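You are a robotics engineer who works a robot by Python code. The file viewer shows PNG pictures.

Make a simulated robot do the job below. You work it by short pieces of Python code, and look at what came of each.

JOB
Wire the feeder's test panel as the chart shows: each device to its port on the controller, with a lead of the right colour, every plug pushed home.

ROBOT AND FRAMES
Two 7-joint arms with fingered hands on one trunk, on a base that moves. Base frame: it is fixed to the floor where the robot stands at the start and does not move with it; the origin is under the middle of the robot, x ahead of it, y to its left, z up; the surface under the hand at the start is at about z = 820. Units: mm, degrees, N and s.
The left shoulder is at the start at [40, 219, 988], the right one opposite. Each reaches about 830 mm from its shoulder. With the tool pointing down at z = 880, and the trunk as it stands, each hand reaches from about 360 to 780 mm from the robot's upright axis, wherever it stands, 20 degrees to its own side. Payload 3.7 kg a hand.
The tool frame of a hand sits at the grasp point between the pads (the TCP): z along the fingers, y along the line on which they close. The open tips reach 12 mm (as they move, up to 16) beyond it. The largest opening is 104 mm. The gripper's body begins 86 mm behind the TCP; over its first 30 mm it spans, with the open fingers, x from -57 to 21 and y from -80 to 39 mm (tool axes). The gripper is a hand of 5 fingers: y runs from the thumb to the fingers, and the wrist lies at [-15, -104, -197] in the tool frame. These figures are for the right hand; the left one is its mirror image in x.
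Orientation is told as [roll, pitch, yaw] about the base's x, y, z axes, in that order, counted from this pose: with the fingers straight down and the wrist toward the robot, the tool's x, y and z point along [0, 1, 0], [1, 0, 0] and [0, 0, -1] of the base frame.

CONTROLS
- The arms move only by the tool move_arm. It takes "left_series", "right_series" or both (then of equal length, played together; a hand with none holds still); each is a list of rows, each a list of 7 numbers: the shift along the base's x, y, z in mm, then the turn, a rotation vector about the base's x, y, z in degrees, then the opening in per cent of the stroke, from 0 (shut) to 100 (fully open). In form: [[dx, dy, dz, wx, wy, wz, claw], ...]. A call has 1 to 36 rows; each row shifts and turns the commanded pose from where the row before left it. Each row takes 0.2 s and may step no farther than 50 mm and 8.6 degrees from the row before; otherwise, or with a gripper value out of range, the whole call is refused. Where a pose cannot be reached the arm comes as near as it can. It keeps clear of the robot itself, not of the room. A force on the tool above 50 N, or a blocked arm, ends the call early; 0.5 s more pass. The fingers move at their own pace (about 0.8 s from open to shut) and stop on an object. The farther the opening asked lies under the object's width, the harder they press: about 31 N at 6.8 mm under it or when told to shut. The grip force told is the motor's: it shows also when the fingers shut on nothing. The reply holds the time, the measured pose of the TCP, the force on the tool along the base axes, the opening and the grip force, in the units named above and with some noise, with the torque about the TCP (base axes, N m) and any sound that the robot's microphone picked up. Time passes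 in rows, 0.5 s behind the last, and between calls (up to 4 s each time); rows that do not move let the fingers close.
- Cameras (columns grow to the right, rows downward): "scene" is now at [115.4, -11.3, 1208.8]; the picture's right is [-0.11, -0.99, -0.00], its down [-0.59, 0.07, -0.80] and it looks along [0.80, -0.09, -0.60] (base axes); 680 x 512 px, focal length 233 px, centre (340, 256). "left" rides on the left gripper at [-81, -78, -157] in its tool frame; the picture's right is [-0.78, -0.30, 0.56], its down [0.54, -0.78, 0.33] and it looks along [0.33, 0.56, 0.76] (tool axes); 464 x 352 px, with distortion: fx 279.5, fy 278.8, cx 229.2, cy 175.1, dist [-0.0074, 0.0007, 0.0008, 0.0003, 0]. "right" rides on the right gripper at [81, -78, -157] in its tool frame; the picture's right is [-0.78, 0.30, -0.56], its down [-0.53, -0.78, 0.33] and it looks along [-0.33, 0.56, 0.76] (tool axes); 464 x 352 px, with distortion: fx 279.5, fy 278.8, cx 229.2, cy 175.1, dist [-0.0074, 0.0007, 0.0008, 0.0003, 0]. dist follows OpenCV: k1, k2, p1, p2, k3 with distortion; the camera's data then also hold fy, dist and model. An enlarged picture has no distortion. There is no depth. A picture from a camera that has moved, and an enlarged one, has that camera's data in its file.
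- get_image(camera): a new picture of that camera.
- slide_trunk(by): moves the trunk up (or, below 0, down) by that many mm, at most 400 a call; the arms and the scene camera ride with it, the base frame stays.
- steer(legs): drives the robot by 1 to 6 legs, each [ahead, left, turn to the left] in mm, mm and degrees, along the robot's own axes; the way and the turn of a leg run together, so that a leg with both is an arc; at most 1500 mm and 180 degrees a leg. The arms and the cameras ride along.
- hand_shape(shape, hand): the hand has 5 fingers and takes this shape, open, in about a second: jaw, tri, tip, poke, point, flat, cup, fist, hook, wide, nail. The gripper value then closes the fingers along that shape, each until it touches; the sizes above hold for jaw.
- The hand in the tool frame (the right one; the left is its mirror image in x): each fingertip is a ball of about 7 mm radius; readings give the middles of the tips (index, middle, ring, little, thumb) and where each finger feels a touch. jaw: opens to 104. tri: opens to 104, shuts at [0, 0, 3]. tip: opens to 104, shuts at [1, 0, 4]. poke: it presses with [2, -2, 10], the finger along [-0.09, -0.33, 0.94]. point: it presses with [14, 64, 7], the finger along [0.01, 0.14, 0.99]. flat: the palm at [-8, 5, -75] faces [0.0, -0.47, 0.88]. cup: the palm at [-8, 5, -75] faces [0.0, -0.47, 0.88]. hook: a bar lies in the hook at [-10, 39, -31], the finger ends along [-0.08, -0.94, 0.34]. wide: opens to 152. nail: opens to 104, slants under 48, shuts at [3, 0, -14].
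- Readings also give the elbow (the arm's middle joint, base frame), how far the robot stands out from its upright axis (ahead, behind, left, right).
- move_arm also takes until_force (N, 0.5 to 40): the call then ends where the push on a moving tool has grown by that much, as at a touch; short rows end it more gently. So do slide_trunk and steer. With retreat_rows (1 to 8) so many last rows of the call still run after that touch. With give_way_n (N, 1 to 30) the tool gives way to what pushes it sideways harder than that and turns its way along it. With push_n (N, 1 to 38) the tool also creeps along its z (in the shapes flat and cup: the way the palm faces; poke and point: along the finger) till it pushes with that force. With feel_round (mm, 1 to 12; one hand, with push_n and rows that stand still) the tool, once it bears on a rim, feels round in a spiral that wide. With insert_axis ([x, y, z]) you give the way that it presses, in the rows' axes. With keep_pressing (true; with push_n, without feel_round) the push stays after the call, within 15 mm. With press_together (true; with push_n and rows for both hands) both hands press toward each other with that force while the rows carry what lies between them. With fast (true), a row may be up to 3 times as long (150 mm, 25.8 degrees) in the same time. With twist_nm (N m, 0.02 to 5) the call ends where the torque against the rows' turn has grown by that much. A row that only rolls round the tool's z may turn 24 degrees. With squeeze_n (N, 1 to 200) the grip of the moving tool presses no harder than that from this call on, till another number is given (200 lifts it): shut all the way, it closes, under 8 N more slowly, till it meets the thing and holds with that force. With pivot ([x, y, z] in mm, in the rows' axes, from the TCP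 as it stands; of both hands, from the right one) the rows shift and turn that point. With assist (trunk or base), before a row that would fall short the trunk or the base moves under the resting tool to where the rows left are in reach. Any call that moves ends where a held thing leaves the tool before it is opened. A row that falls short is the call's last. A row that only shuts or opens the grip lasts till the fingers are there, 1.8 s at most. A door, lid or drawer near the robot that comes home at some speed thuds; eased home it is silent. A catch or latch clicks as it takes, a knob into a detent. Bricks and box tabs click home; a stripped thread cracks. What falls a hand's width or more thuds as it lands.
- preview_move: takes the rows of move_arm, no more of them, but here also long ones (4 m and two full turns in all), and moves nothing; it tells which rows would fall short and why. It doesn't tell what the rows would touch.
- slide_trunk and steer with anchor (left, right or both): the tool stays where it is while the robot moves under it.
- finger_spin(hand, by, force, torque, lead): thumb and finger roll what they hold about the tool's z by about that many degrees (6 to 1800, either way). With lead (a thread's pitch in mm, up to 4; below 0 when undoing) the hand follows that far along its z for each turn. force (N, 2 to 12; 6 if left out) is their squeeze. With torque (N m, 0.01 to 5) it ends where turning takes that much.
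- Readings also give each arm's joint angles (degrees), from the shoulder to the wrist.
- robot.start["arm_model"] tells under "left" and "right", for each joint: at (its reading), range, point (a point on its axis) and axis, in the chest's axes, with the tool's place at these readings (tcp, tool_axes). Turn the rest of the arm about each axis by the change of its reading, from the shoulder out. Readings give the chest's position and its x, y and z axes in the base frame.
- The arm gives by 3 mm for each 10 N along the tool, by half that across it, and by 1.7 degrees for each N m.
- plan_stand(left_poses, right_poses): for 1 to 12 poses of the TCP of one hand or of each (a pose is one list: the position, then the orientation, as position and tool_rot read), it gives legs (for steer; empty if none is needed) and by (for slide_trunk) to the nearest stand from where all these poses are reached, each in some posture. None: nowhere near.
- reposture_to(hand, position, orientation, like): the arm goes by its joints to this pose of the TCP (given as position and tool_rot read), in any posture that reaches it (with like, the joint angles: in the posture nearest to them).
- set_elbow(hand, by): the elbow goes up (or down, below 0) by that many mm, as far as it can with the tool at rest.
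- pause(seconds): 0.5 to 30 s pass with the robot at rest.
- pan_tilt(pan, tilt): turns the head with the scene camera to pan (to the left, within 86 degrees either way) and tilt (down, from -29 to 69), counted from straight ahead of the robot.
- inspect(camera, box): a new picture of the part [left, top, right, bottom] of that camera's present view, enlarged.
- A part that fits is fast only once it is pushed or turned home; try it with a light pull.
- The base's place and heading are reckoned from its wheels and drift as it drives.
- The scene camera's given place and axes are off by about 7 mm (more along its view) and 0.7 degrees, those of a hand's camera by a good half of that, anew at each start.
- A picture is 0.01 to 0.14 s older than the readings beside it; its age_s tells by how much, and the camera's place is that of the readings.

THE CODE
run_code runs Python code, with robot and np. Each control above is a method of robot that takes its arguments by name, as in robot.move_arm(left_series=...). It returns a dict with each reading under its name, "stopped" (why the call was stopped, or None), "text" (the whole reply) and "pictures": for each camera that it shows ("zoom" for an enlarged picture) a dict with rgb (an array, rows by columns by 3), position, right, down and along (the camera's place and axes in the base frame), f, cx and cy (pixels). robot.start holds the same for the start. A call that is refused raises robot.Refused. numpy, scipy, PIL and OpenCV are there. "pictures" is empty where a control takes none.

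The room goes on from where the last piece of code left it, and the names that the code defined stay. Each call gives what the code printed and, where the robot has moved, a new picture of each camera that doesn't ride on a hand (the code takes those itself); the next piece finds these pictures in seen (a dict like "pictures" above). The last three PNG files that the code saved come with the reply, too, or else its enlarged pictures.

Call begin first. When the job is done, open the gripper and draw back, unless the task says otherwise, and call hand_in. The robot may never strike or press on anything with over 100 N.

Request:
begin()

```text
The code runs in /workdir/runs/start0.
time: 0.0
left_position: [561.8, 178.2, 1041.2]
left_tool_rot: [0.1, 0.1, -0.1]
left_wrist_force: [-0.2, -0.1, 0.1]
left_torque: [0.01, 0.0, -0.03]
left_grip_width: 103.9
left_gripper_force: 0.0
left_shape: jaw
left_fingertips: [[-6.6, 58.5, 2.3], [11.4, 59.6, 3.9], [28.1, 59.7, 0.2], [43.1, 56.8, -19.9], [0.2, -59.5, 1.6]]
left_joint angles: [94.5, 26.5, -44.7, 82.1, 55.0, -111.1, 37.0]
left_elbow: [329.6, 349.2, 1024.8]
right_position: [508.0, -327.4, 1066.0]
right_tool_rot: [0.0, 0.1, 0.0]
right_wrist_force: [0.2, 0.5, -0.7]
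right_torque: [0.0, -0.04, 0.01]
right_grip_width: 103.4
right_gripper_force: 0.0
right_shape: jaw
right_fingertips: [[6.0, 58.3, 3.3], [-10.7, 59.3, 3.2], [-28.4, 59.6, -0.1], [-42.6, 56.6, -19.3], [0.6, -59.5, 2.5]]
right_joint angles: [99.8, 49.7, -46.9, 86.8, -109.6, 109.5, -152.9]
right_elbow: [251.8, -450.9, 1035.1]
trunk travel left (down, up): [-225.0, 246.0]
robot x, y, heading: [0.3, -1.3, -0.2]
stands out: [638.0, 427.0, 427.0, 529.0]
chest position: [2.1, -0.8, 987.7]
chest axes: [[1.0, 0.0, -0.0019], [0.0, 1.0, 0.0007], [0.0019, -0.0007, 1.0]]
head pan, tilt: [-6.3, 36.7]
at 0 s; pictures: scene
```

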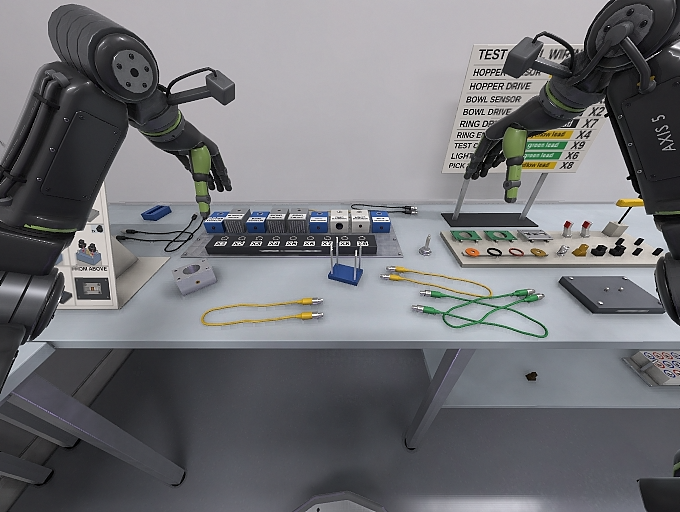

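```python
from PIL import Image
print(robot.start.keys())
def zoom(cam, box, name):
    r = robot.inspect(camera=cam, box=box)
    p = r['pictures']['zoom']
    Image.fromarray(p['rgb']).save(name)
    return p
z1=zoom('scene',[185,180,415,300],'a.png')
z2=zoom('scene',[430,30,630,190],'b.png')
z3=zoom('scene',[370,250,570,350],'c.png')
print({k:v for k,v in z1.items() if k!='rgb'}, z1['rgb'].shape)
print(robot.start['arm_model'])
```

```text
dict_keys(['stopped', 'text', 'time', 'left_position', 'left_tool_rot', 'left_wrist_force', 'left_torque', 'left_grip_width', 'left_gripper_force', 'left_shape', 'left_fingertips', 'left_joint angles', 'left_elbow', 'right_position', 'right_tool_rot', 'right_wrist_force', 'right_torque', 'right_grip_width', 'right_gripper_force', 'right_shape', 'right_fingertips', 'right_joint angles', 'right_elbow', 'trunk travel left (down, up)', 'robot x, y, heading', 'stands out', 'chest position', 'chest axes', 'head pan, tilt', 'pictures', 'arm_model'])
{'position': array([ 115.4,  -11.3, 1208.8]), 'right': array([-1.106e-01, -9.939e-01, -5.000e-04]), 'down': array([-0.595 ,  0.0666, -0.8009]), 'along': array([ 0.7961, -0.0882, -0.5987]), 'f': 690.0, 'cx': 458.3, 'cy': 303.3, 'age_s': 0.113} (512, 680, 3)
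{'left': {'at': [94.54, 26.52, -44.71, 82.08, 54.97, -111.11, 37.03], 'range': [[-66.0, 170.0], [-23.0, 147.0], [-147.0, 147.0], [2.0, 144.0], [-164.0, 164.0], [-115.0, 115.0], [-172.0, 172.0]], 'point': [[38.1, 151.3, 0.6], [38.1, 219.9, 0.5], [123.0, 262.4, 7.4], [326.1, 348.9, 38.1], [378.3, 306.9, 106.6], [453.1, 195.1, 253.4], [486.3, 195.1, 209.5]], 'axis': [[0.0, -1.0, 0.0007], [-0.0811, 0.0007, 0.9967], [-0.8918, -0.4466, -0.0722], [0.3734, -0.6364, -0.675], [-0.3759, 0.5614, -0.7373], [-0.4801, -0.7985, -0.3632], [-0.604, 0.0007, 0.797]], 'slides': [False, False, False, False, False, False, False], 'tcp': [558.1, 180.0, 56.4], 'tool_axes': [[0.0002, 1.0, -0.0008], [1.0, -0.0002, 0.0028], [0.0028, -0.0008, -1.0]]}, 'right': {'at': [99.77, 49.69, -46.92, 86.78, -109.6, 109.55, -152.94], 'range': [[-66.0, 170.0], [-23.0, 147.0], [-147.0, 147.0], [2.0, 144.0], [-164.0, 164.0], [-115.0, 115.0], [-172.0, 172.0]], 'point': [[38.1, -149.9, 0.8], [38.1, -218.4, 0.8], [98.7, -291.0, 11.4], [248.9, -450.8, 51.6], [304.9, -426.3, 125.4], [397.8, -340.8, 279.3], [431.0, -340.9, 235.5]], 'axis': [[0.0, -1.0, 0.0007], [0.1716, -0.0007, -0.9852], [0.6374, -0.7625, 0.1115], [-0.6384, -0.4414, 0.6305], [0.4666, 0.4295, 0.7732], [-0.3625, 0.8902, -0.2758], [0.6042, -0.0009, -0.7969]], 'slides': [False, False, False, False, False, False, False], 'tcp': [502.8, -326.0, 82.4], 'tool_axes': [[0.0, 1.0, -0.0011], [1.0, 0.0, 0.0029], [0.0029, -0.0011, -1.0]]}}
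at 0 s; pictures: a.png, b.png, c.png
```

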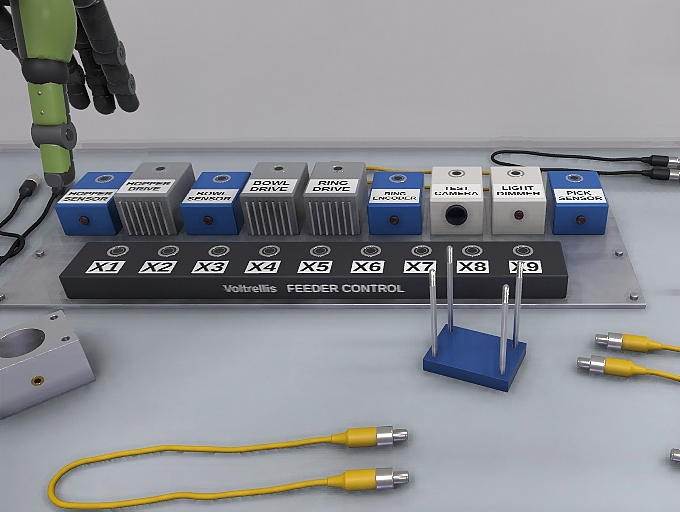

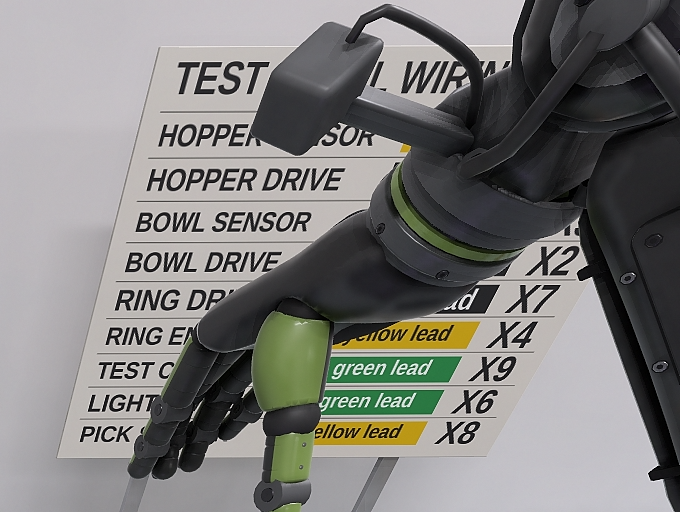

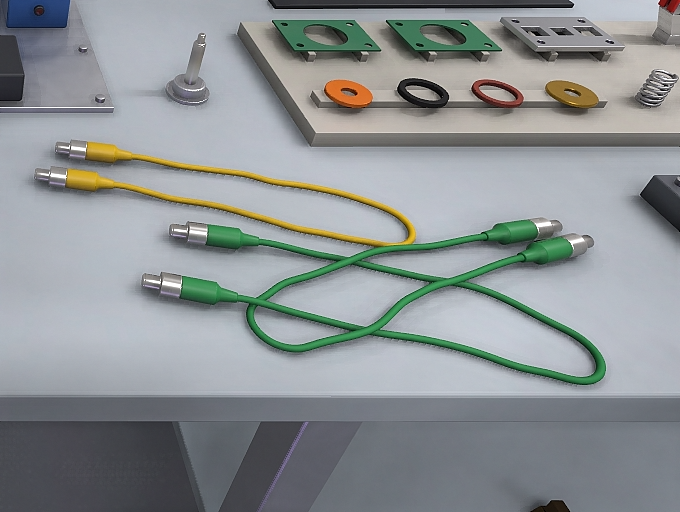

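```python
import numpy as np, cv2
from scipy.spatial.transform import Rotation as Rot
np.set_printoptions(precision=1, suppress=True, linewidth=160)
def img(cam,name=None):
    r=robot.get_image(camera=cam); p=r['pictures'][cam]
    if name: Image.fromarray(p['rgb']).save(name)
    return p
pl=img('left','a.png'); pr=img('right','b.png')
print({k:v for k,v in pl.items() if k!='rgb'})
z=zoom('scene',[40,180,240,330],'c.png')
```

```text
{'position': array([ 484.2,   99.1, 1200.5]), 'right': array([-0.3, -0.8, -0.6]), 'down': array([-0.8,  0.5, -0.3]), 'along': array([ 0.6,  0.3, -0.8]), 'f': 279.5, 'cx': 229.2, 'cy': 175.1, 'fy': 278.8, 'dist': array([-0.,  0.,  0.,  0.,  0.]), 'model': 'radial', 'age_s': 0.119}
at 0 s; pictures: a.png, b.png, c.png
```

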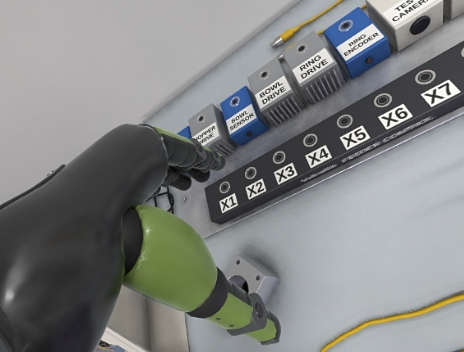

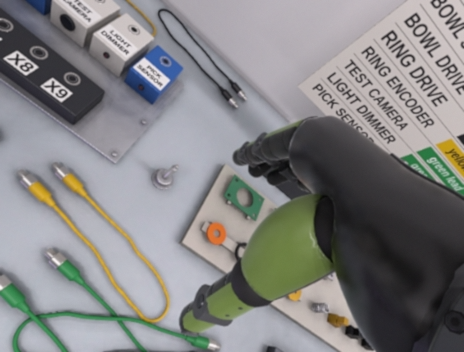

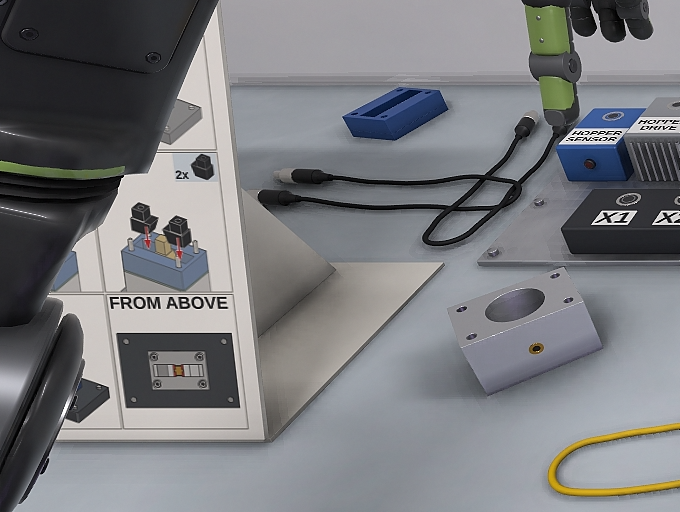

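```python
R0=np.array([[0,1,0],[1,0,0],[0,0,-1.]]).T  # columns = tool axes in base
def rpy2R(rpy): return Rot.from_euler('xyz',rpy,degrees=True).as_matrix()@R0
def R2rpy(R): return Rot.from_matrix(R@R0.T).as_euler('xyz',degrees=True)
S={'last':robot.start}
def upd(r):
    if 'left_position' in r: S['last']=r
    return r
def pose(h):
    r=S['last']; return np.array(r[h+'_position'],float), rpy2R(r[h+'_tool_rot'])
def brief(r,h=None):
    for hh in ([h] if h else ['left','right']):
        print(hh,'p',r[hh+'_position'],'rot',r[hh+'_tool_rot'],'F',r[hh+'_wrist_force'],'T',r[hh+'_torque'],'w',r[hh+'_grip_width'],'gf',r[hh+'_gripper_force'])
    if r.get('stopped'): print('STOPPED:',r['stopped'])
r=upd(robot.move_arm(right_series=[[-25,-40,0,0,0,-5,100]]*6))
print(r['text'])
z2=zoom('scene',[430,30,630,190],'b.png')
```

```text
time: 1.9
left_position: [562.4, 178.9, 1041.7]
left_tool_rot: [0.2, 0.1, -0.1]
left_wrist_force: [-0.4, 0.7, 0.7]
left_torque: [0.03, 0.01, 0.0]
left_grip_width: 103.9
left_gripper_force: 0.0
left_shape: jaw
left_fingertips: [[-6.6, 58.5, 2.3], [11.4, 59.6, 3.9], [28.1, 59.7, 0.2], [43.1, 56.8, -19.9], [0.2, -59.5, 1.6]]
left_joint angles: [94.6, 26.5, -44.7, 81.6, 55.0, -111.0, 36.7]
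left_elbow: [329.6, 349.2, 1024.8]
right_position: [359.9, -566.9, 1063.8]
right_tool_rot: [-0.1, -0.1, -29.9]
right_wrist_force: [-0.8, -0.1, -0.2]
right_torque: [-0.03, -0.02, 0.0]
right_grip_width: 103.4
right_gripper_force: 0.0
right_shape: jaw
right_fingertips: [[6.0, 58.3, 3.3], [-10.7, 59.3, 3.2], [-28.4, 59.6, -0.1], [-42.6, 56.6, -19.3], [0.6, -59.5, 2.5]]
right_joint angles: [111.1, 81.4, -55.0, 87.6, -112.1, 113.4, -158.0]
right_elbow: [93.9, -527.6, 1020.9]
right joints allow a turn about the tool's z of: [10.0, -10.0]
trunk travel left (down, up): [-225.0, 246.0]
robot x, y, heading: [0.3, -1.3, -0.2]
stands out: [639.0, 428.0, 426.0, 643.0]
chest position: [0.3, -1.6, 987.6]
chest axes: [[1.0, 0.0001, -0.0012], [-0.0001, 1.0, 0.0012], [0.0012, -0.0012, 1.0]]
head pan, tilt: [-6.3, 36.7]
at 2 s; pictures: scene, b.png
```

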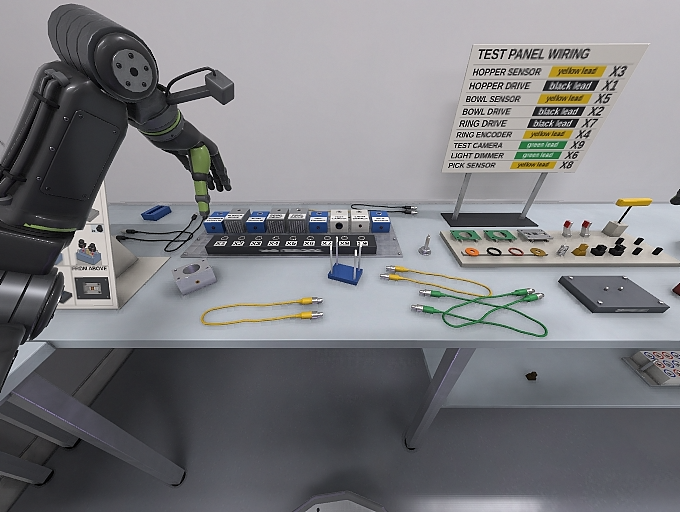

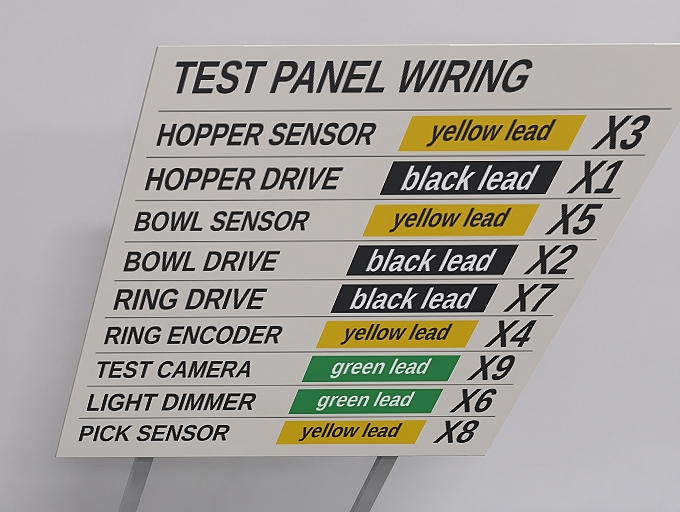

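```python
def ray(p,u,v):
    f=p['f']; fy=p.get('fy',f)
    if 'dist' in p and p['dist'] is not None and np.any(np.abs(p['dist'])>0):
        K=np.array([[f,0,p['cx']],[0,fy,p['cy']],[0,0,1]])
        x,y=cv2.undistortPoints(np.array([[[u,v]]],float),K,np.array(p['dist'],float))[0,0]
    else: x=(u-p['cx'])/f; y=(v-p['cy'])/fy
    d=np.array(p['along'])+x*np.array(p['right'])+y*np.array(p['down'])
    return np.array(p['position'],float), d/np.linalg.norm(d)
def onz(p,u,v,z):
    o,d=ray(p,u,v); return o+d*(z-o[2])/d[2]
def proj(p,X):
    q=np.array(X,float)-p['position']; x=q@p['right']; y=q@p['down']; z=q@p['along']
    return np.array([p['cx']+p['f']*x/z, p['cy']+p.get('fy',p['f'])*y/z])
def tri(obs):
    A=np.zeros((3,3)); b=np.zeros(3); rs=[]
    for p,u,v in obs:
        o,d=ray(p,u,v); M=np.eye(3)-np.outer(d,d); A+=M; b+=M@o; rs.append((o,M))
    X=np.linalg.solve(A,b)
    return X,[np.linalg.norm(M@(X-o)) for o,M in rs]
zlow=zoom('scene',[190,185,410,290],'zlow.png')
r=upd(robot.slide_trunk(by=240)); brief(r)
r=upd(robot.move_arm(left_series=[[-25,45,0,0,0,4,100]]*7)); brief(r)
s=img('scene')
print({k:v for k,v in s.items() if k!='rgb'})
```

```text
left p [560.2, 177.3, 1281.0] rot [0.2, 0.1, -0.1] F [-0.7, -0.3, 0.1] T [0.01, 0.01, 0.0] w 103.9 gf 0.0
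right p [358.5, -568.6, 1303.7] rot [0.0, -0.1, -29.9] F [0.1, -0.2, -0.6] T [0.0, -0.04, -0.02] w 103.4 gf 0.1
Traceback (most recent call last):
  File "code4", line 23, in <module>
    r=upd(robot.move_arm(left_series=[[-25,45,0,0,0,4,100]]*7)); brief(r)
          ~~~~~~~~~~~~~~^^^^^^^^^^^^^^^^^^^^^^^^^^^^^^^^^^^^^^
Refused: row 1 steps farther than a row can; nothing moved
at 5 s; pictures: scene, zlow.png
```

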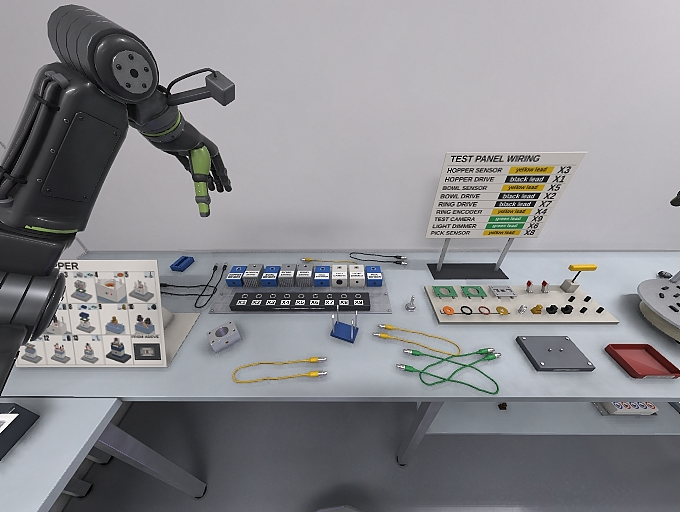

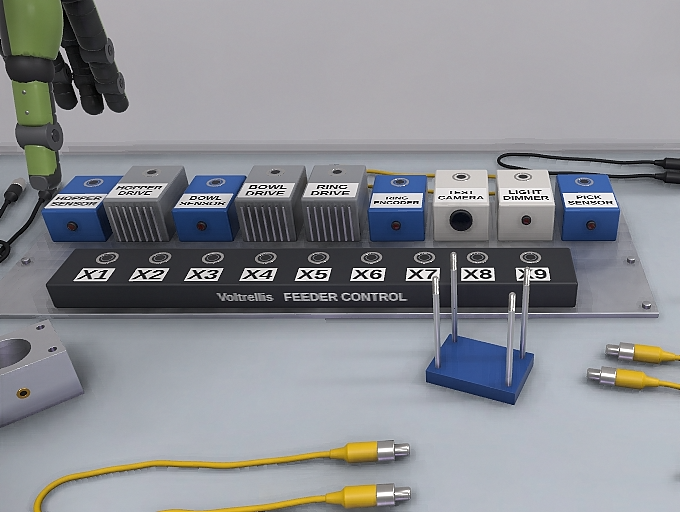

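```python
zhigh=zoom('scene',[200,235,420,330],'a.png')
zh2=zoom('scene',[290,235,420,295],'b.png')
zh3=zoom('scene',[140,240,270,330],'c.png')
print({k:v for k,v in zhigh.items() if k!='rgb'})
```

```text
{'position': array([ 116. ,  -12.8, 1448.4]), 'right': array([-0.1, -1. , -0. ]), 'down': array([-0.6,  0.1, -0.8]), 'along': array([ 0.8, -0.1, -0.6]), 'f': 721.4, 'cx': 432.7, 'cy': 174.1, 'age_s': 0.117}
at 5 s; pictures: a.png, b.png, c.png
```

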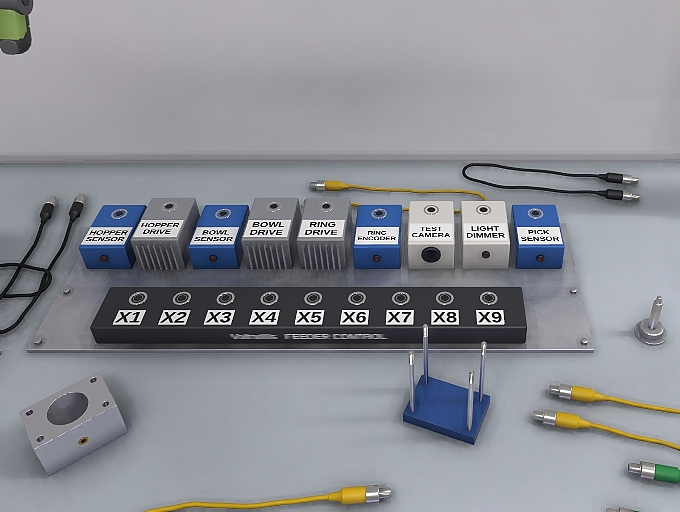

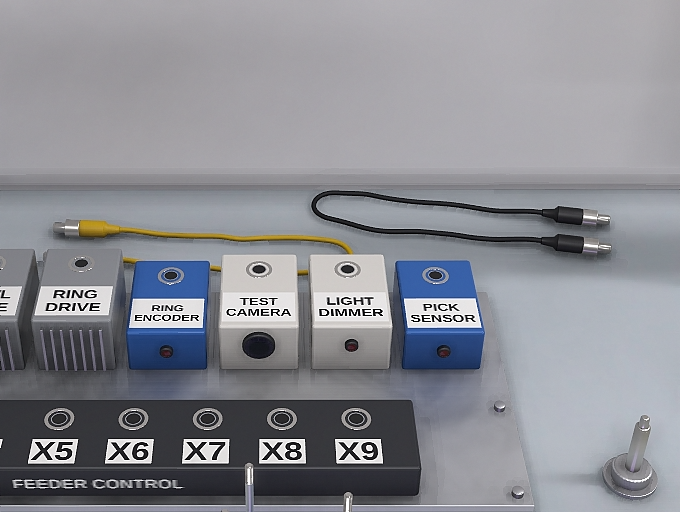

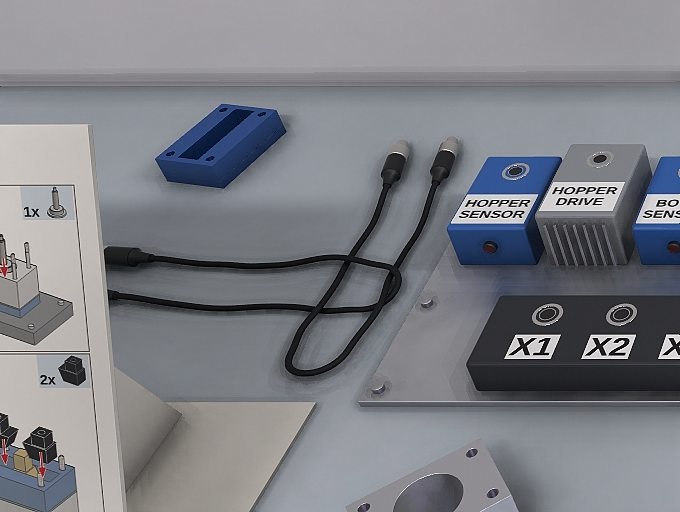

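```python
lowP=[(104,258),(159,258),(212,258),(266,258),(319,258),(372,258),(425,258),(478,258),(532,258)]
lowD=[(93,182),(153,172),(216,182),(275,172),(335,172),(399,181),(460,177),(520,177),(583,181)]
hiP=[(138,298),(181,298),(225,298),(269,298),(313,298),(357,298),(401,298),(445,298),(489,298)]
hiD=[(118,213),(169,206),(223,213),(274,206),(326,206),(379,213),(431,209),(483,209),(536,213)]
for a,b in zip(lowP+lowD,hiP+hiD):
    X,e=tri([(zlow,*a),(zhigh,*b)]); print(X,np.array(e))
print('tbl',tri([(zlow,657,315),(zhigh,594,350)]))
print('wall',onz(zhigh,340,163,820))
def goto(h,p=None,R=None,g=None,step=40,astep=7,extra=0,send=True,**kw):
    p0,Ra=pose(h)
    p=p0 if p is None else np.array(p,float)
    if R is None: R=Ra
    elif np.shape(R)==(3,): R=rpy2R(R)
    if g is None: g=S.get('g'+h,100)
    S['g'+h]=g
    rv=Rot.from_matrix(R@Ra.T).as_rotvec(degrees=True); d=p-p0
    n=int(max(1,np.ceil(np.linalg.norm(d)/step),np.ceil(np.linalg.norm(rv)/astep)))
    rows=[[*(d/n),*(rv/n),g] for _ in range(n)]+[[0,0,0,0,0,0,g]]*extra
    rows=[[float(x) for x in r] for r in rows]
    if not send: return rows
    for i in range(0,len(rows),36):
        r=upd(robot.move_arm(**{h+'_series':rows[i:i+36]},**kw))
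        if r.get('stopped'): break
    return r
r=goto('left',[400,480,1280],[0,0,30]); brief(r)
r=upd(robot.pan_tilt(pan=30,tilt=40)); img('scene','a.png')
r=upd(robot.pan_tilt(pan=-50,tilt=40)); img('scene','b.png')
r=upd(robot.pan_tilt(pan=0,tilt=45))
```

```text
[720.3 258.4 846.1] [1.3 1.3]
[717.3 209.5 844.1] [0.1 0.1]
[711.6 159.8 844.2] [0.2 0.2]
[706.5 109.8 843.8] [0.1 0.1]
[700.7  60.1 843.9] [0. 0.]
[695.1  10.5 843.9] [0.1 0.1]
[689.6 -39.2 843.9] [0.3 0.3]
[684.1 -88.8 843.8] [0.4 0.4]
[ 678.5 -138.9  843.8] [0. 0.]
[870.8 311.5 852.4] [0.5 0.5]
[862.5 243.3 864.5] [0.6 0.6]
[854.8 177.3 852.9] [0. 0.]
[846.1 110.9 865.3] [0.6 0.6]
[838.3  45.8 865.6] [1.4 1.4]
[828.7 -21.4 855.9] [0.7 0.7]
[827.1 -87.8 857.7] [1. 1.]
[ 820.2 -153.5  857.3] [1.8 1.8]
[ 807.6 -220.4  854.9] [1.7 1.7]
tbl (array([ 617.4, -246.2,  813. ]), [np.float64(1.4788381653790605), np.float64(1.47883816537911)])
wall [994.1  29.  820. ]
left p [400.0, 480.5, 1281.9] rot [-0.3, -0.2, 30.1] F [-0.9, 0.9, -0.3] T [-0.02, 0.01, 0.03] w 103.7 gf 0.1
right p [359.7, -566.4, 1304.7] rot [0.0, -0.1, -29.9] F [0.2, -0.7, 0.1] T [-0.01, 0.0, -0.01] w 103.4 gf 0.0
at 13 s; pictures: scene, a.png, b.png
```

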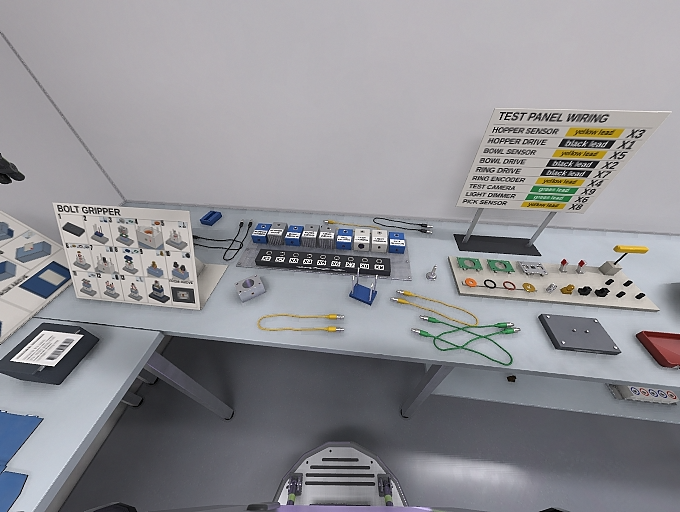

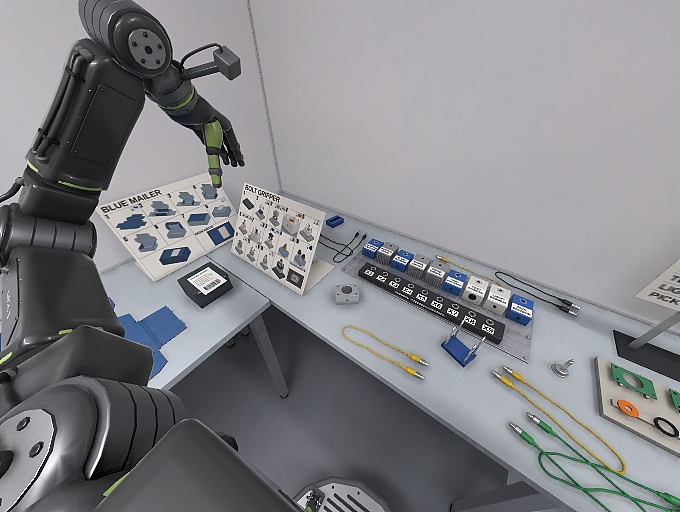

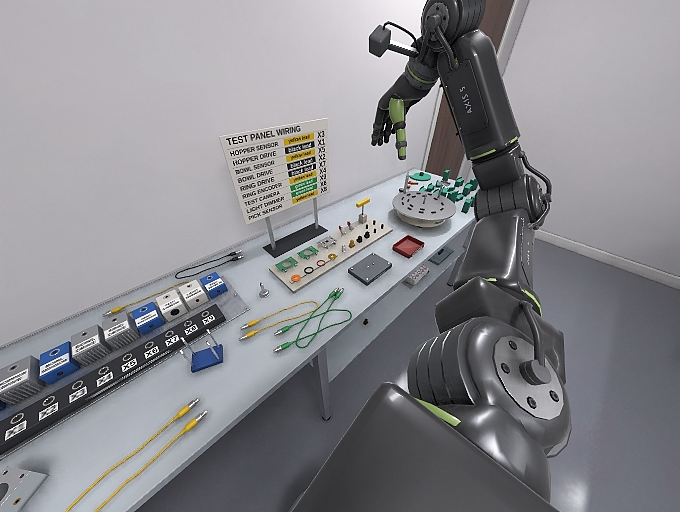

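```python
AM=robot.start['arm_model']
print(S['last']['text'])
for sh in ['tip','nail','tri']:
    r=upd(robot.hand_shape(shape=sh,hand='right')); print(sh,'open',r['right_fingertips'],r['right_grip_width'])
    for g in [40,14]:
        r=upd(robot.move_arm(right_series=[[0,0,0,0,0,0,g]])); print(sh,g,r['right_fingertips'],r['right_grip_width'])
S['gright']=14
zoom('scene',[305,305,355,343],'a.png')
zoom('scene',[290,245,350,290],'b.png')
r=upd(robot.pan_tilt(pan=-55,tilt=20))
zoom('scene',[250,150,450,300],'c.png')
```

```text
time: 13.2
left_position: [400.2, 480.4, 1282.0]
left_tool_rot: [-0.3, -0.2, 30.1]
left_wrist_force: [0.1, -0.3, -0.2]
left_torque: [-0.01, 0.0, 0.01]
left_grip_width: 103.7
left_gripper_force: 0.1
left_shape: jaw
left_fingertips: [[-6.6, 58.5, 2.3], [11.4, 59.6, 3.9], [28.1, 59.7, 0.2], [43.1, 56.8, -19.9], [0.2, -59.5, 1.6]]
left_joint angles: [105.9, 77.5, -57.3, 99.8, 71.5, -111.5, 40.4]
left_elbow: [119.2, 522.5, 1266.8]
right_position: [359.7, -566.5, 1304.7]
right_tool_rot: [0.0, -0.1, -29.9]
right_wrist_force: [0.0, -0.8, 0.1]
right_torque: [-0.04, -0.01, 0.03]
right_grip_width: 103.4
right_gripper_force: 0.0
right_shape: jaw
right_fingertips: [[6.0, 58.3, 3.3], [-10.7, 59.3, 3.2], [-28.4, 59.6, -0.1], [-42.6, 56.6, -19.3], [0.6, -59.5, 2.5]]
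right_joint angles: [111.6, 82.0, -56.1, 88.0, -111.5, 112.7, -157.7]
right_elbow: [91.7, -529.5, 1263.8]
trunk travel left (down, up): [-465.0, 6.0]
robot x, y, heading: [0.3, -1.3, -0.2]
stands out: [465.0, 292.0, 590.0, 642.0]
chest position: [2.9, 0.2, 1230.1]
chest axes: [[1.0, 0.0, -0.0011], [0.0, 1.0, 0.0003], [0.0011, -0.0003, 1.0]]
head pan, tilt: [-0.1, 44.9]
tip open [[0.0, 58.3, 2.5], [-9.9, -3.2, -43.5], [-25.4, -8.2, -50.0], [-36.6, -8.8, -55.8], [0.6, -59.5, 2.5]] 97.6
tip 40 [[0.3, 27.5, 4.0], [-9.7, -4.3, -47.1], [-24.6, -7.1, -54.9], [-35.7, -8.6, -62.2], [-0.4, -28.7, 3.2]] 41.8
tip 14 [[0.8, 12.9, 4.4], [-9.7, -4.3, -47.1], [-25.1, -6.8, -56.2], [-37.3, -7.8, -62.0], [0.1, -15.3, 4.0]] 12.2
nail open [[-0.1, 58.9, 2.5], [-9.7, -4.3, -47.1], [-25.2, -6.7, -54.5], [-37.3, -7.8, -62.0], [0.1, -59.0, 1.6]] 97.9
nail 40 [[1.1, 27.4, -14.4], [-9.7, -4.3, -47.1], [-25.2, -6.7, -54.5], [-36.5, -7.5, -61.9], [1.3, -25.9, -14.2]] 40.6
nail 14 [[3.0, 11.1, -14.5], [-9.5, -3.3, -47.8], [-25.2, -6.7, -54.5], [-36.5, -7.5, -61.9], [1.6, -14.2, -15.8]] 13.7
tri open [[7.6, 57.4, 3.2], [-9.3, 53.6, 4.1], [-25.2, -6.7, -54.5], [-36.5, -7.5, -61.9], [0.6, -58.8, 1.8]] 92.6
tri 40 [[9.1, 27.1, 4.0], [-9.7, 27.0, 4.2], [-25.2, -6.7, -54.5], [-36.8, -8.0, -61.6], [0.4, -28.5, 2.6]] 41.2
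tri 14 [[9.2, 12.8, 4.4], [-8.5, 11.7, 3.8], [-24.8, -7.2, -56.3], [-35.3, -8.1, -62.5], [-0.2, -11.1, 2.3]] 12.5
at 28 s; pictures: scene, a.png, b.png, c.png
```

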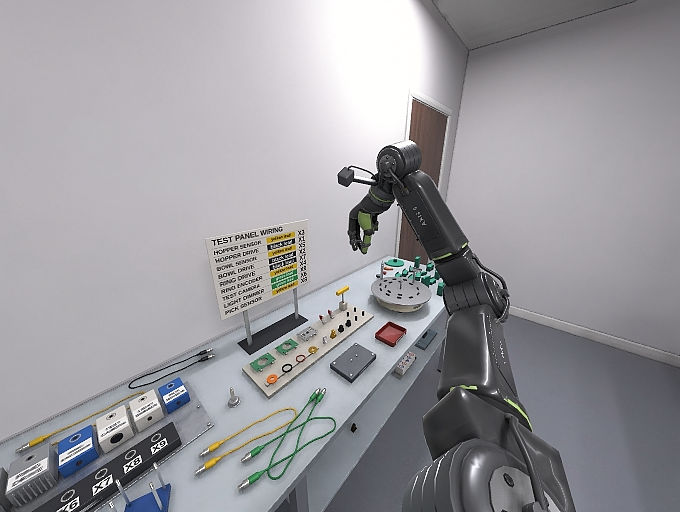

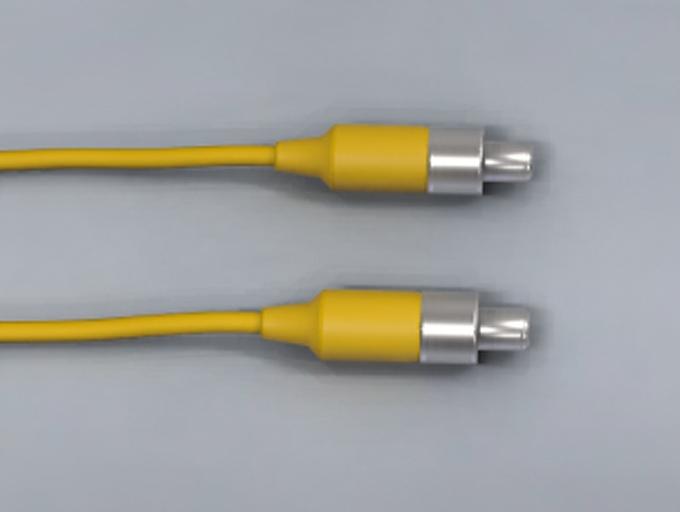

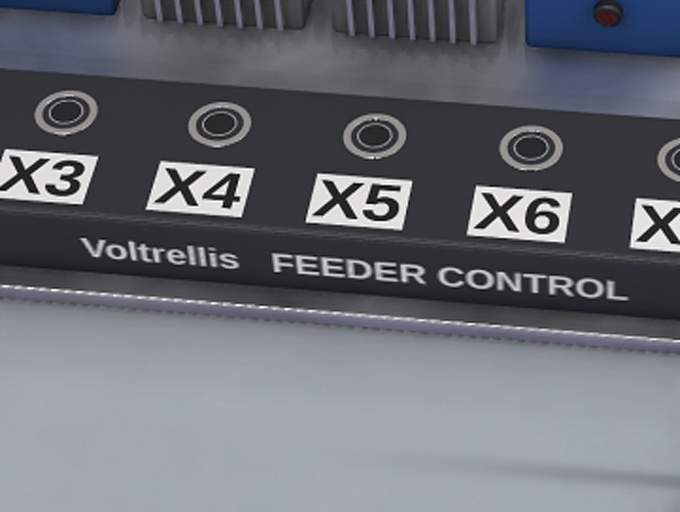

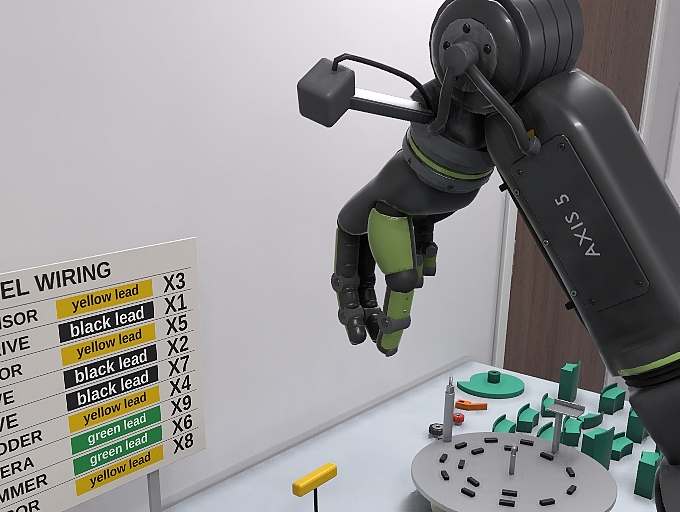

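```python
from scipy.optimize import least_squares
def chest():
    r=S['last']; return np.array(r['chest position'],float), np.array(r['chest axes'],float).T
def fk_c(h,q,allpts=False):
    m=AM[h]; Rr=np.eye(3); t=np.zeros(3); pts=[]
    for i in range(7):
        a=np.array(m['axis'][i]); a=a/np.linalg.norm(a); p=np.array(m['point'][i])
        pts.append(Rr@p+t)
        Ri=Rot.from_rotvec(a*np.radians(q[i]-m['at'][i])).as_matrix()
        t=Rr@(p-Ri@p)+t; Rr=Rr@Ri
    P=Rr@np.array(m['tcp'])+t; RT=Rr@np.array(m['tool_axes']).T
    return (P,RT,pts) if allpts else (P,RT)
c,C=chest()
for h in ['left','right']:
    P,RT=fk_c(h,S['last'][h+'_joint angles']); print(c+C@P,R2rpy(C@RT),S['last'][h+'_position'],S['last'][h+'_tool_rot'])
r=upd(robot.pan_tilt(pan=0,tilt=69)); s=img('scene','a.png')
r=upd(robot.pan_tilt(pan=0,tilt=45)); s=img('scene')
print(onz(s,200,338,820),onz(s,600,383,820))
zoom('scene',[150,190,290,290],'b.png')
zoom('scene',[400,190,680,400],'c.png')
```

```text
[ 400.   482.1 1283.2] [-0.4 -0.2 30.1] [400.2, 480.4, 1282.0] [-0.3, -0.2, 30.1]
[ 356.7 -565.5 1308.5] [ -0.   -0.1 -30. ] [357.1, -567.3, 1305.9] [0.0, -0.1, -29.9]
[403.  387.1 820. ] [ 289.6 -629.2  820. ]
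at 31 s; pictures: scene, a.png, b.png, c.png
```

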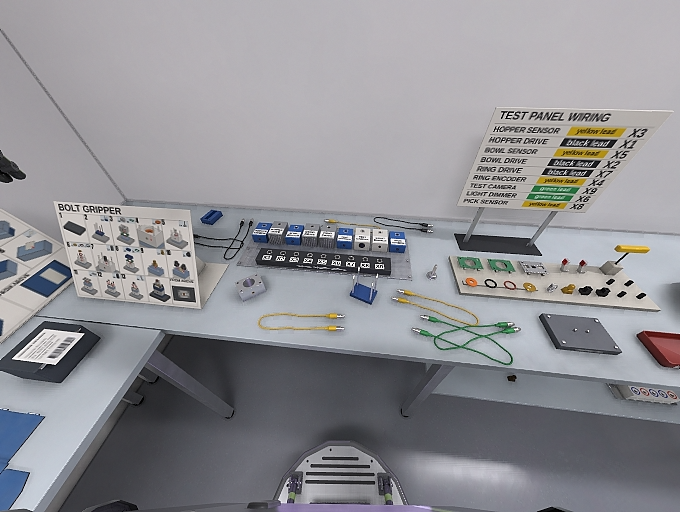

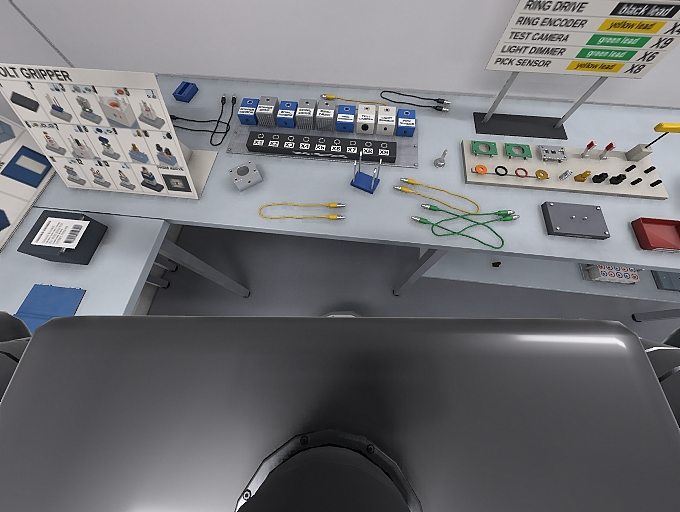

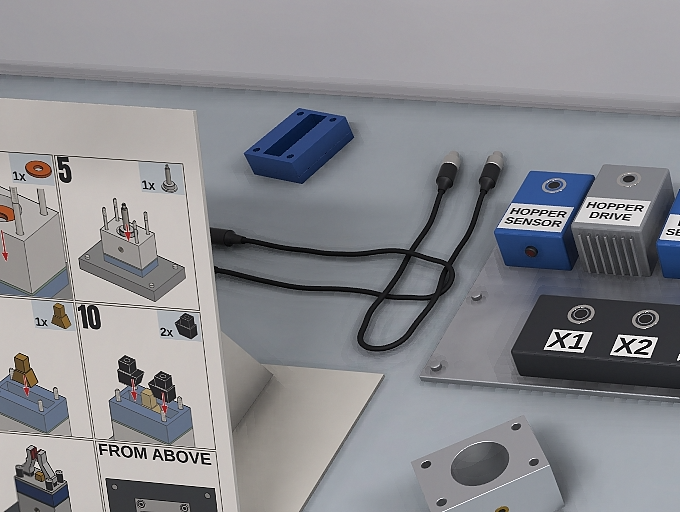

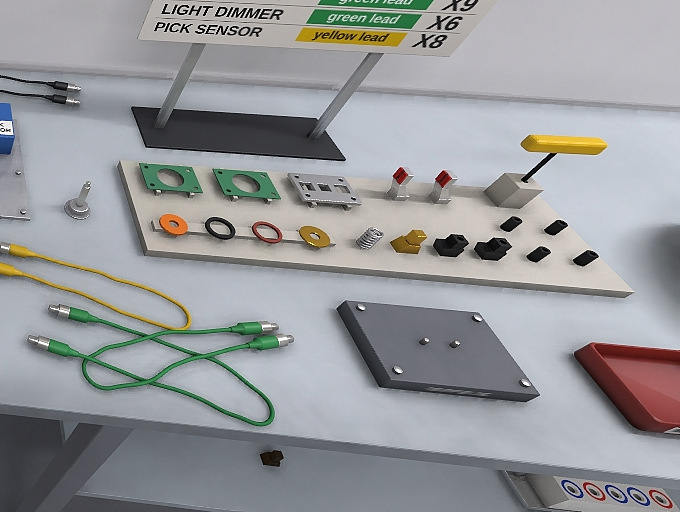

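```python
import time
s=img('scene')
print('side table',onz(s,160,335,820),onz(s,60,470,820))
t0=S['last']['time']
r=upd(robot.steer(legs=[[90,70,-6.4]],until_force=10)); print(r['text'])
r=upd(robot.pan_tilt(pan=0,tilt=45))
zoom('scene',[170,190,350,300],'a.png')
zoom('scene',[320,190,500,300],'b.png')
```

```text
side table [411.7 502.5 820. ] [133.6 546.2 820. ]
time: 34.2
left_position: [544.6, 499.5, 1281.9]
left_tool_rot: [-0.4, -0.3, 23.7]
left_wrist_force: [-0.5, -0.2, -0.8]
left_torque: [0.03, 0.0, -0.02]
left_grip_width: 103.7
left_gripper_force: 0.2
left_shape: jaw
left_fingertips: [[-6.6, 58.5, 2.3], [11.4, 59.6, 3.9], [28.1, 59.7, 0.2], [43.1, 56.8, -19.9], [0.2, -59.5, 1.6]]
left_joint angles: [105.9, 77.5, -57.3, 99.7, 71.4, -111.4, 40.4]
left_elbow: [272.3, 573.2, 1262.2]
right_position: [386.1, -537.4, 1305.4]
right_tool_rot: [0.0, -0.1, -36.4]
right_wrist_force: [-0.2, -0.5, 1.3]
right_torque: [0.03, -0.03, 0.02]
right_grip_width: 14.3
right_gripper_force: 0.0
right_shape: tri
right_fingertips: [[8.4, 14.4, 3.9], [-8.3, 13.2, 3.6], [-24.8, -6.8, -55.5], [-35.3, -8.1, -62.5], [0.4, -14.9, 2.6]]
right_joint angles: [111.8, 82.1, -56.0, 88.1, -111.4, 113.0, -157.7]
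right_elbow: [125.5, -471.9, 1260.9]
trunk travel left (down, up): [-467.0, 5.0]
robot x, y, heading: [92.5, 63.5, -6.5]
stands out: [465.0, 293.0, 590.0, 632.0]
chest position: [95.5, 65.0, 1229.1]
chest axes: [[0.9937, -0.1118, -0.0006], [0.1118, 0.9937, 0.0004], [0.0005, -0.0004, 1.0]]
head pan, tilt: [0.0, 45.1]
at 35 s; pictures: scene, a.png, b.png
```

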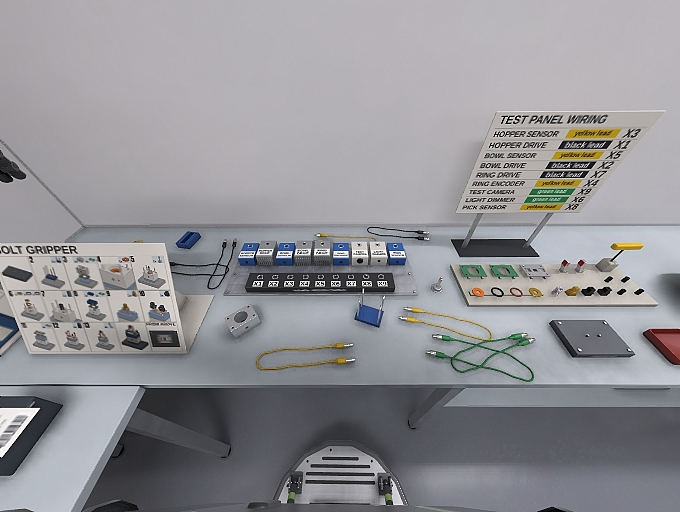

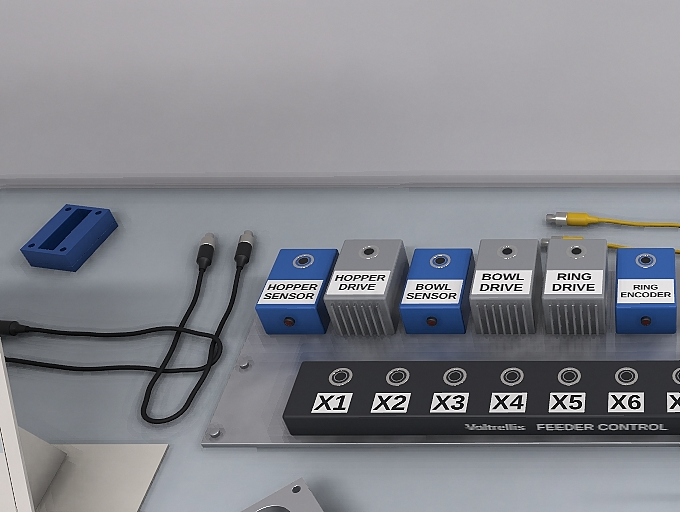

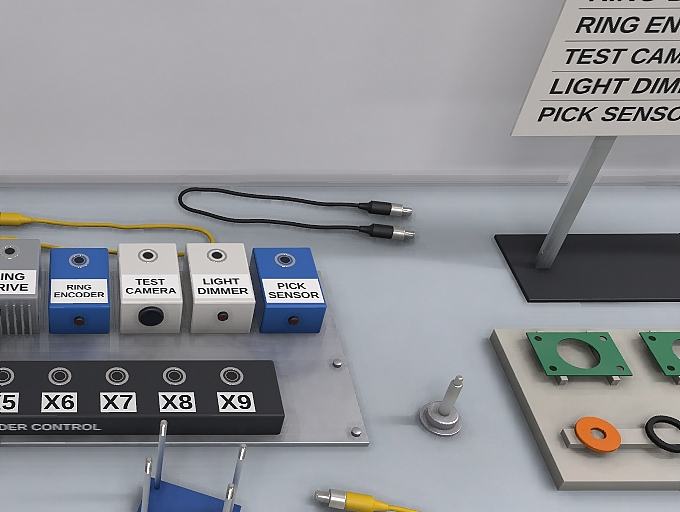

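```python
zoom('scene',[80,215,200,305],'a.png')
r=upd(robot.hand_shape(shape='tip',hand='left'))
r=goto('left',[680,520,1290],[0,0,25],g=20); brief(r,'left')
pl=img('left','b.png')
```

```text
left p [679.9, 519.6, 1287.7] rot [-0.3, 0.4, 24.9] F [0.2, -0.8, -1.1] T [0.01, 0.0, -0.03] w 25.8 gf 11.5
at 38 s; pictures: scene, a.png, b.png
```

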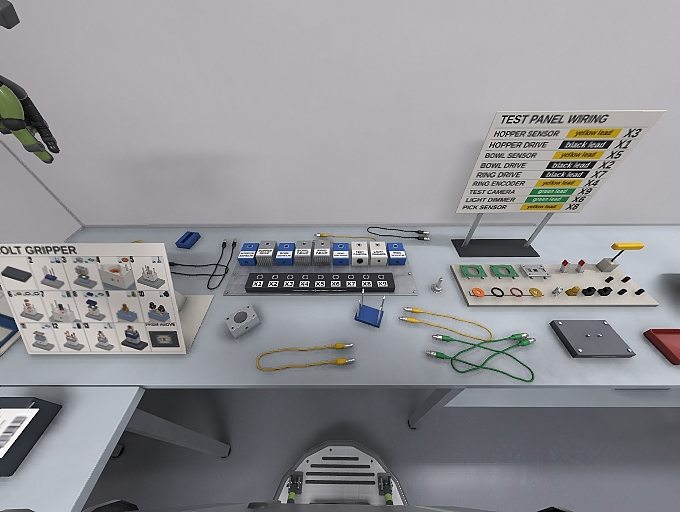

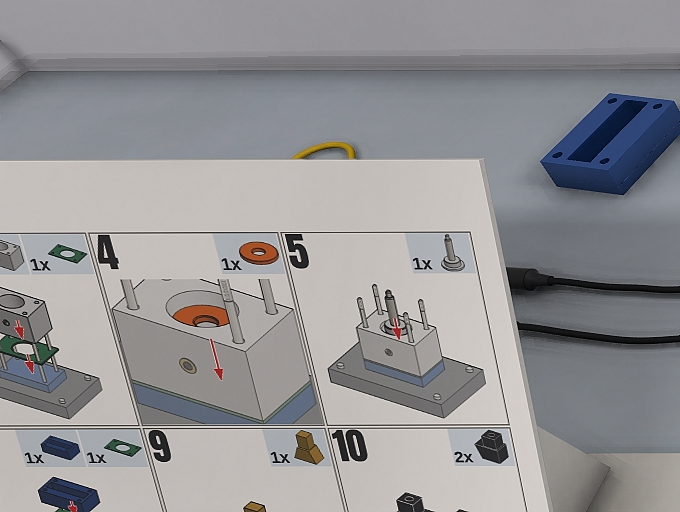

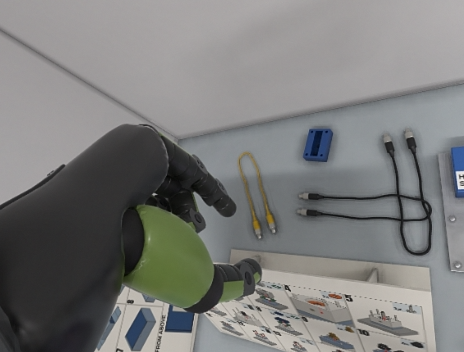

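```python
TH=-6.4
RT_=Rot.from_euler('z',TH,degrees=True).as_matrix()
def B2T(p): return RT_.T@np.array(p,float)
def T2B(p): return RT_@np.array(p,float)
s=img('scene')
def T(p,u,v,z=820): return B2T(onz(p,u,v,z))
for n,uv in dict(y4tipA=(260,237),y4tipB=(274,233),y4loop=(247,153),bk1tipA=(299,196),bk1tipB=(297,211),bk1loop=(430,208),bk2tipA=(387,135),bk2tipB=(408,130),bk2loop=(420,254),blue=(319,144),signbaseL=(231,249),signbaseR=(430,267),corner=(180,138)).items():
    print(n,T(pl,*uv,824))
print('sign top R',B2T(tri([(pl,431,292),(s,164,243)])[0]),tri([(pl,431,292),(s,164,243)])[1])
for n,uv in dict(signbotR=(186,354),signbotL=(29,354),signbase=(214,295),alu=(243,325),fix=(369,318),spindle=(438,289),y1a=(353,345),y1b=(355,360),y1loop=(256,364),y2a=(403,309),y2b=(400,318),y2loop=(492,338),g1a=(432,337),g1b=(426,353),g2a=(528,335),g2b=(535,340),g1loop=(531,379),y3a=(315,235),b3a=(429,234),b3b=(429,239),b3loop=(368,230),edge=(340,387),side=(144,387),wall=(340,226),plateFL=(223,296),plateFR=(417,295),chartbaseL=(451,240),trayFL=(468,305),trayBL=(450,265)).items():
    print(n,T(s,*uv,822))
print('chest',B2T(chest()[0]))
```

```text
y4tipA [666.8 826.2 824. ]
y4tipB [679.2 789.4 824. ]
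y4loop [901.6 899.8 824. ]
bk1tipA [771.7 733.8 824. ]
bk1tipB [734.8 735.8 824. ]
bk1loop [746.7 478.2 824. ]
bk2tipA [907.8 545.8 824. ]
bk2tipB [913.9 507.  824. ]
bk2loop [661.2 497.4 824. ]
blue [904.5 692.9 824. ]
signbaseL [629.6 906.9 824. ]
signbaseR [640.3 483.7 824. ]
corner [ 990.7 1193.6  824. ]
sign top R [ 597.9  483.7 1075.2] [np.float64(1.3289529738829173), np.float64(1.328952973883135)]
signbotR [445.8 479.3 822. ]
signbotL [445.7 891.1 822. ]
signbase [632.8 477.1 822. ]
alu [528.7 354.1 822. ]
fix [551.1  -9.6 822. ]
spindle [ 656.5 -243.4  822. ]
y1a [470.   40.5 822. ]
y1b [430.5  36.9 822. ]
y1loop [420.5 289.3 822. ]
y2a [ 581.6 -115.3  822. ]
y2b [ 551.2 -100.7  822. ]
y2loop [ 489.8 -342.8  822. ]
g1a [ 492.7 -178.5  822. ]
g1b [ 448.6 -150.5  822. ]
g2a [ 498.5 -446.7  822. ]
g2b [ 484.1 -457.7  822. ]
g1loop [ 385.4 -389.9  822. ]
y3a [928.6 177.7 822. ]
b3a [ 934.9 -288.8  822. ]
b3b [ 903.8 -280.4  822. ]
b3loop [960.9 -41.1 822. ]
edge [367.6  75.5 822. ]
side [367.5 543.  822. ]
wall [987.9  75.8 822. ]
plateFL [628.9 447.  822. ]
plateFR [ 632.8 -169.6  822. ]
chartbaseL [ 897.7 -366.4  822. ]
trayFL [ 595.7 -317.6  822. ]
trayBL [ 762.5 -317.6  822. ]
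chest [  89.3   75.9 1228.5]
at 38 s; pictures: none, as the robot has not moved
```

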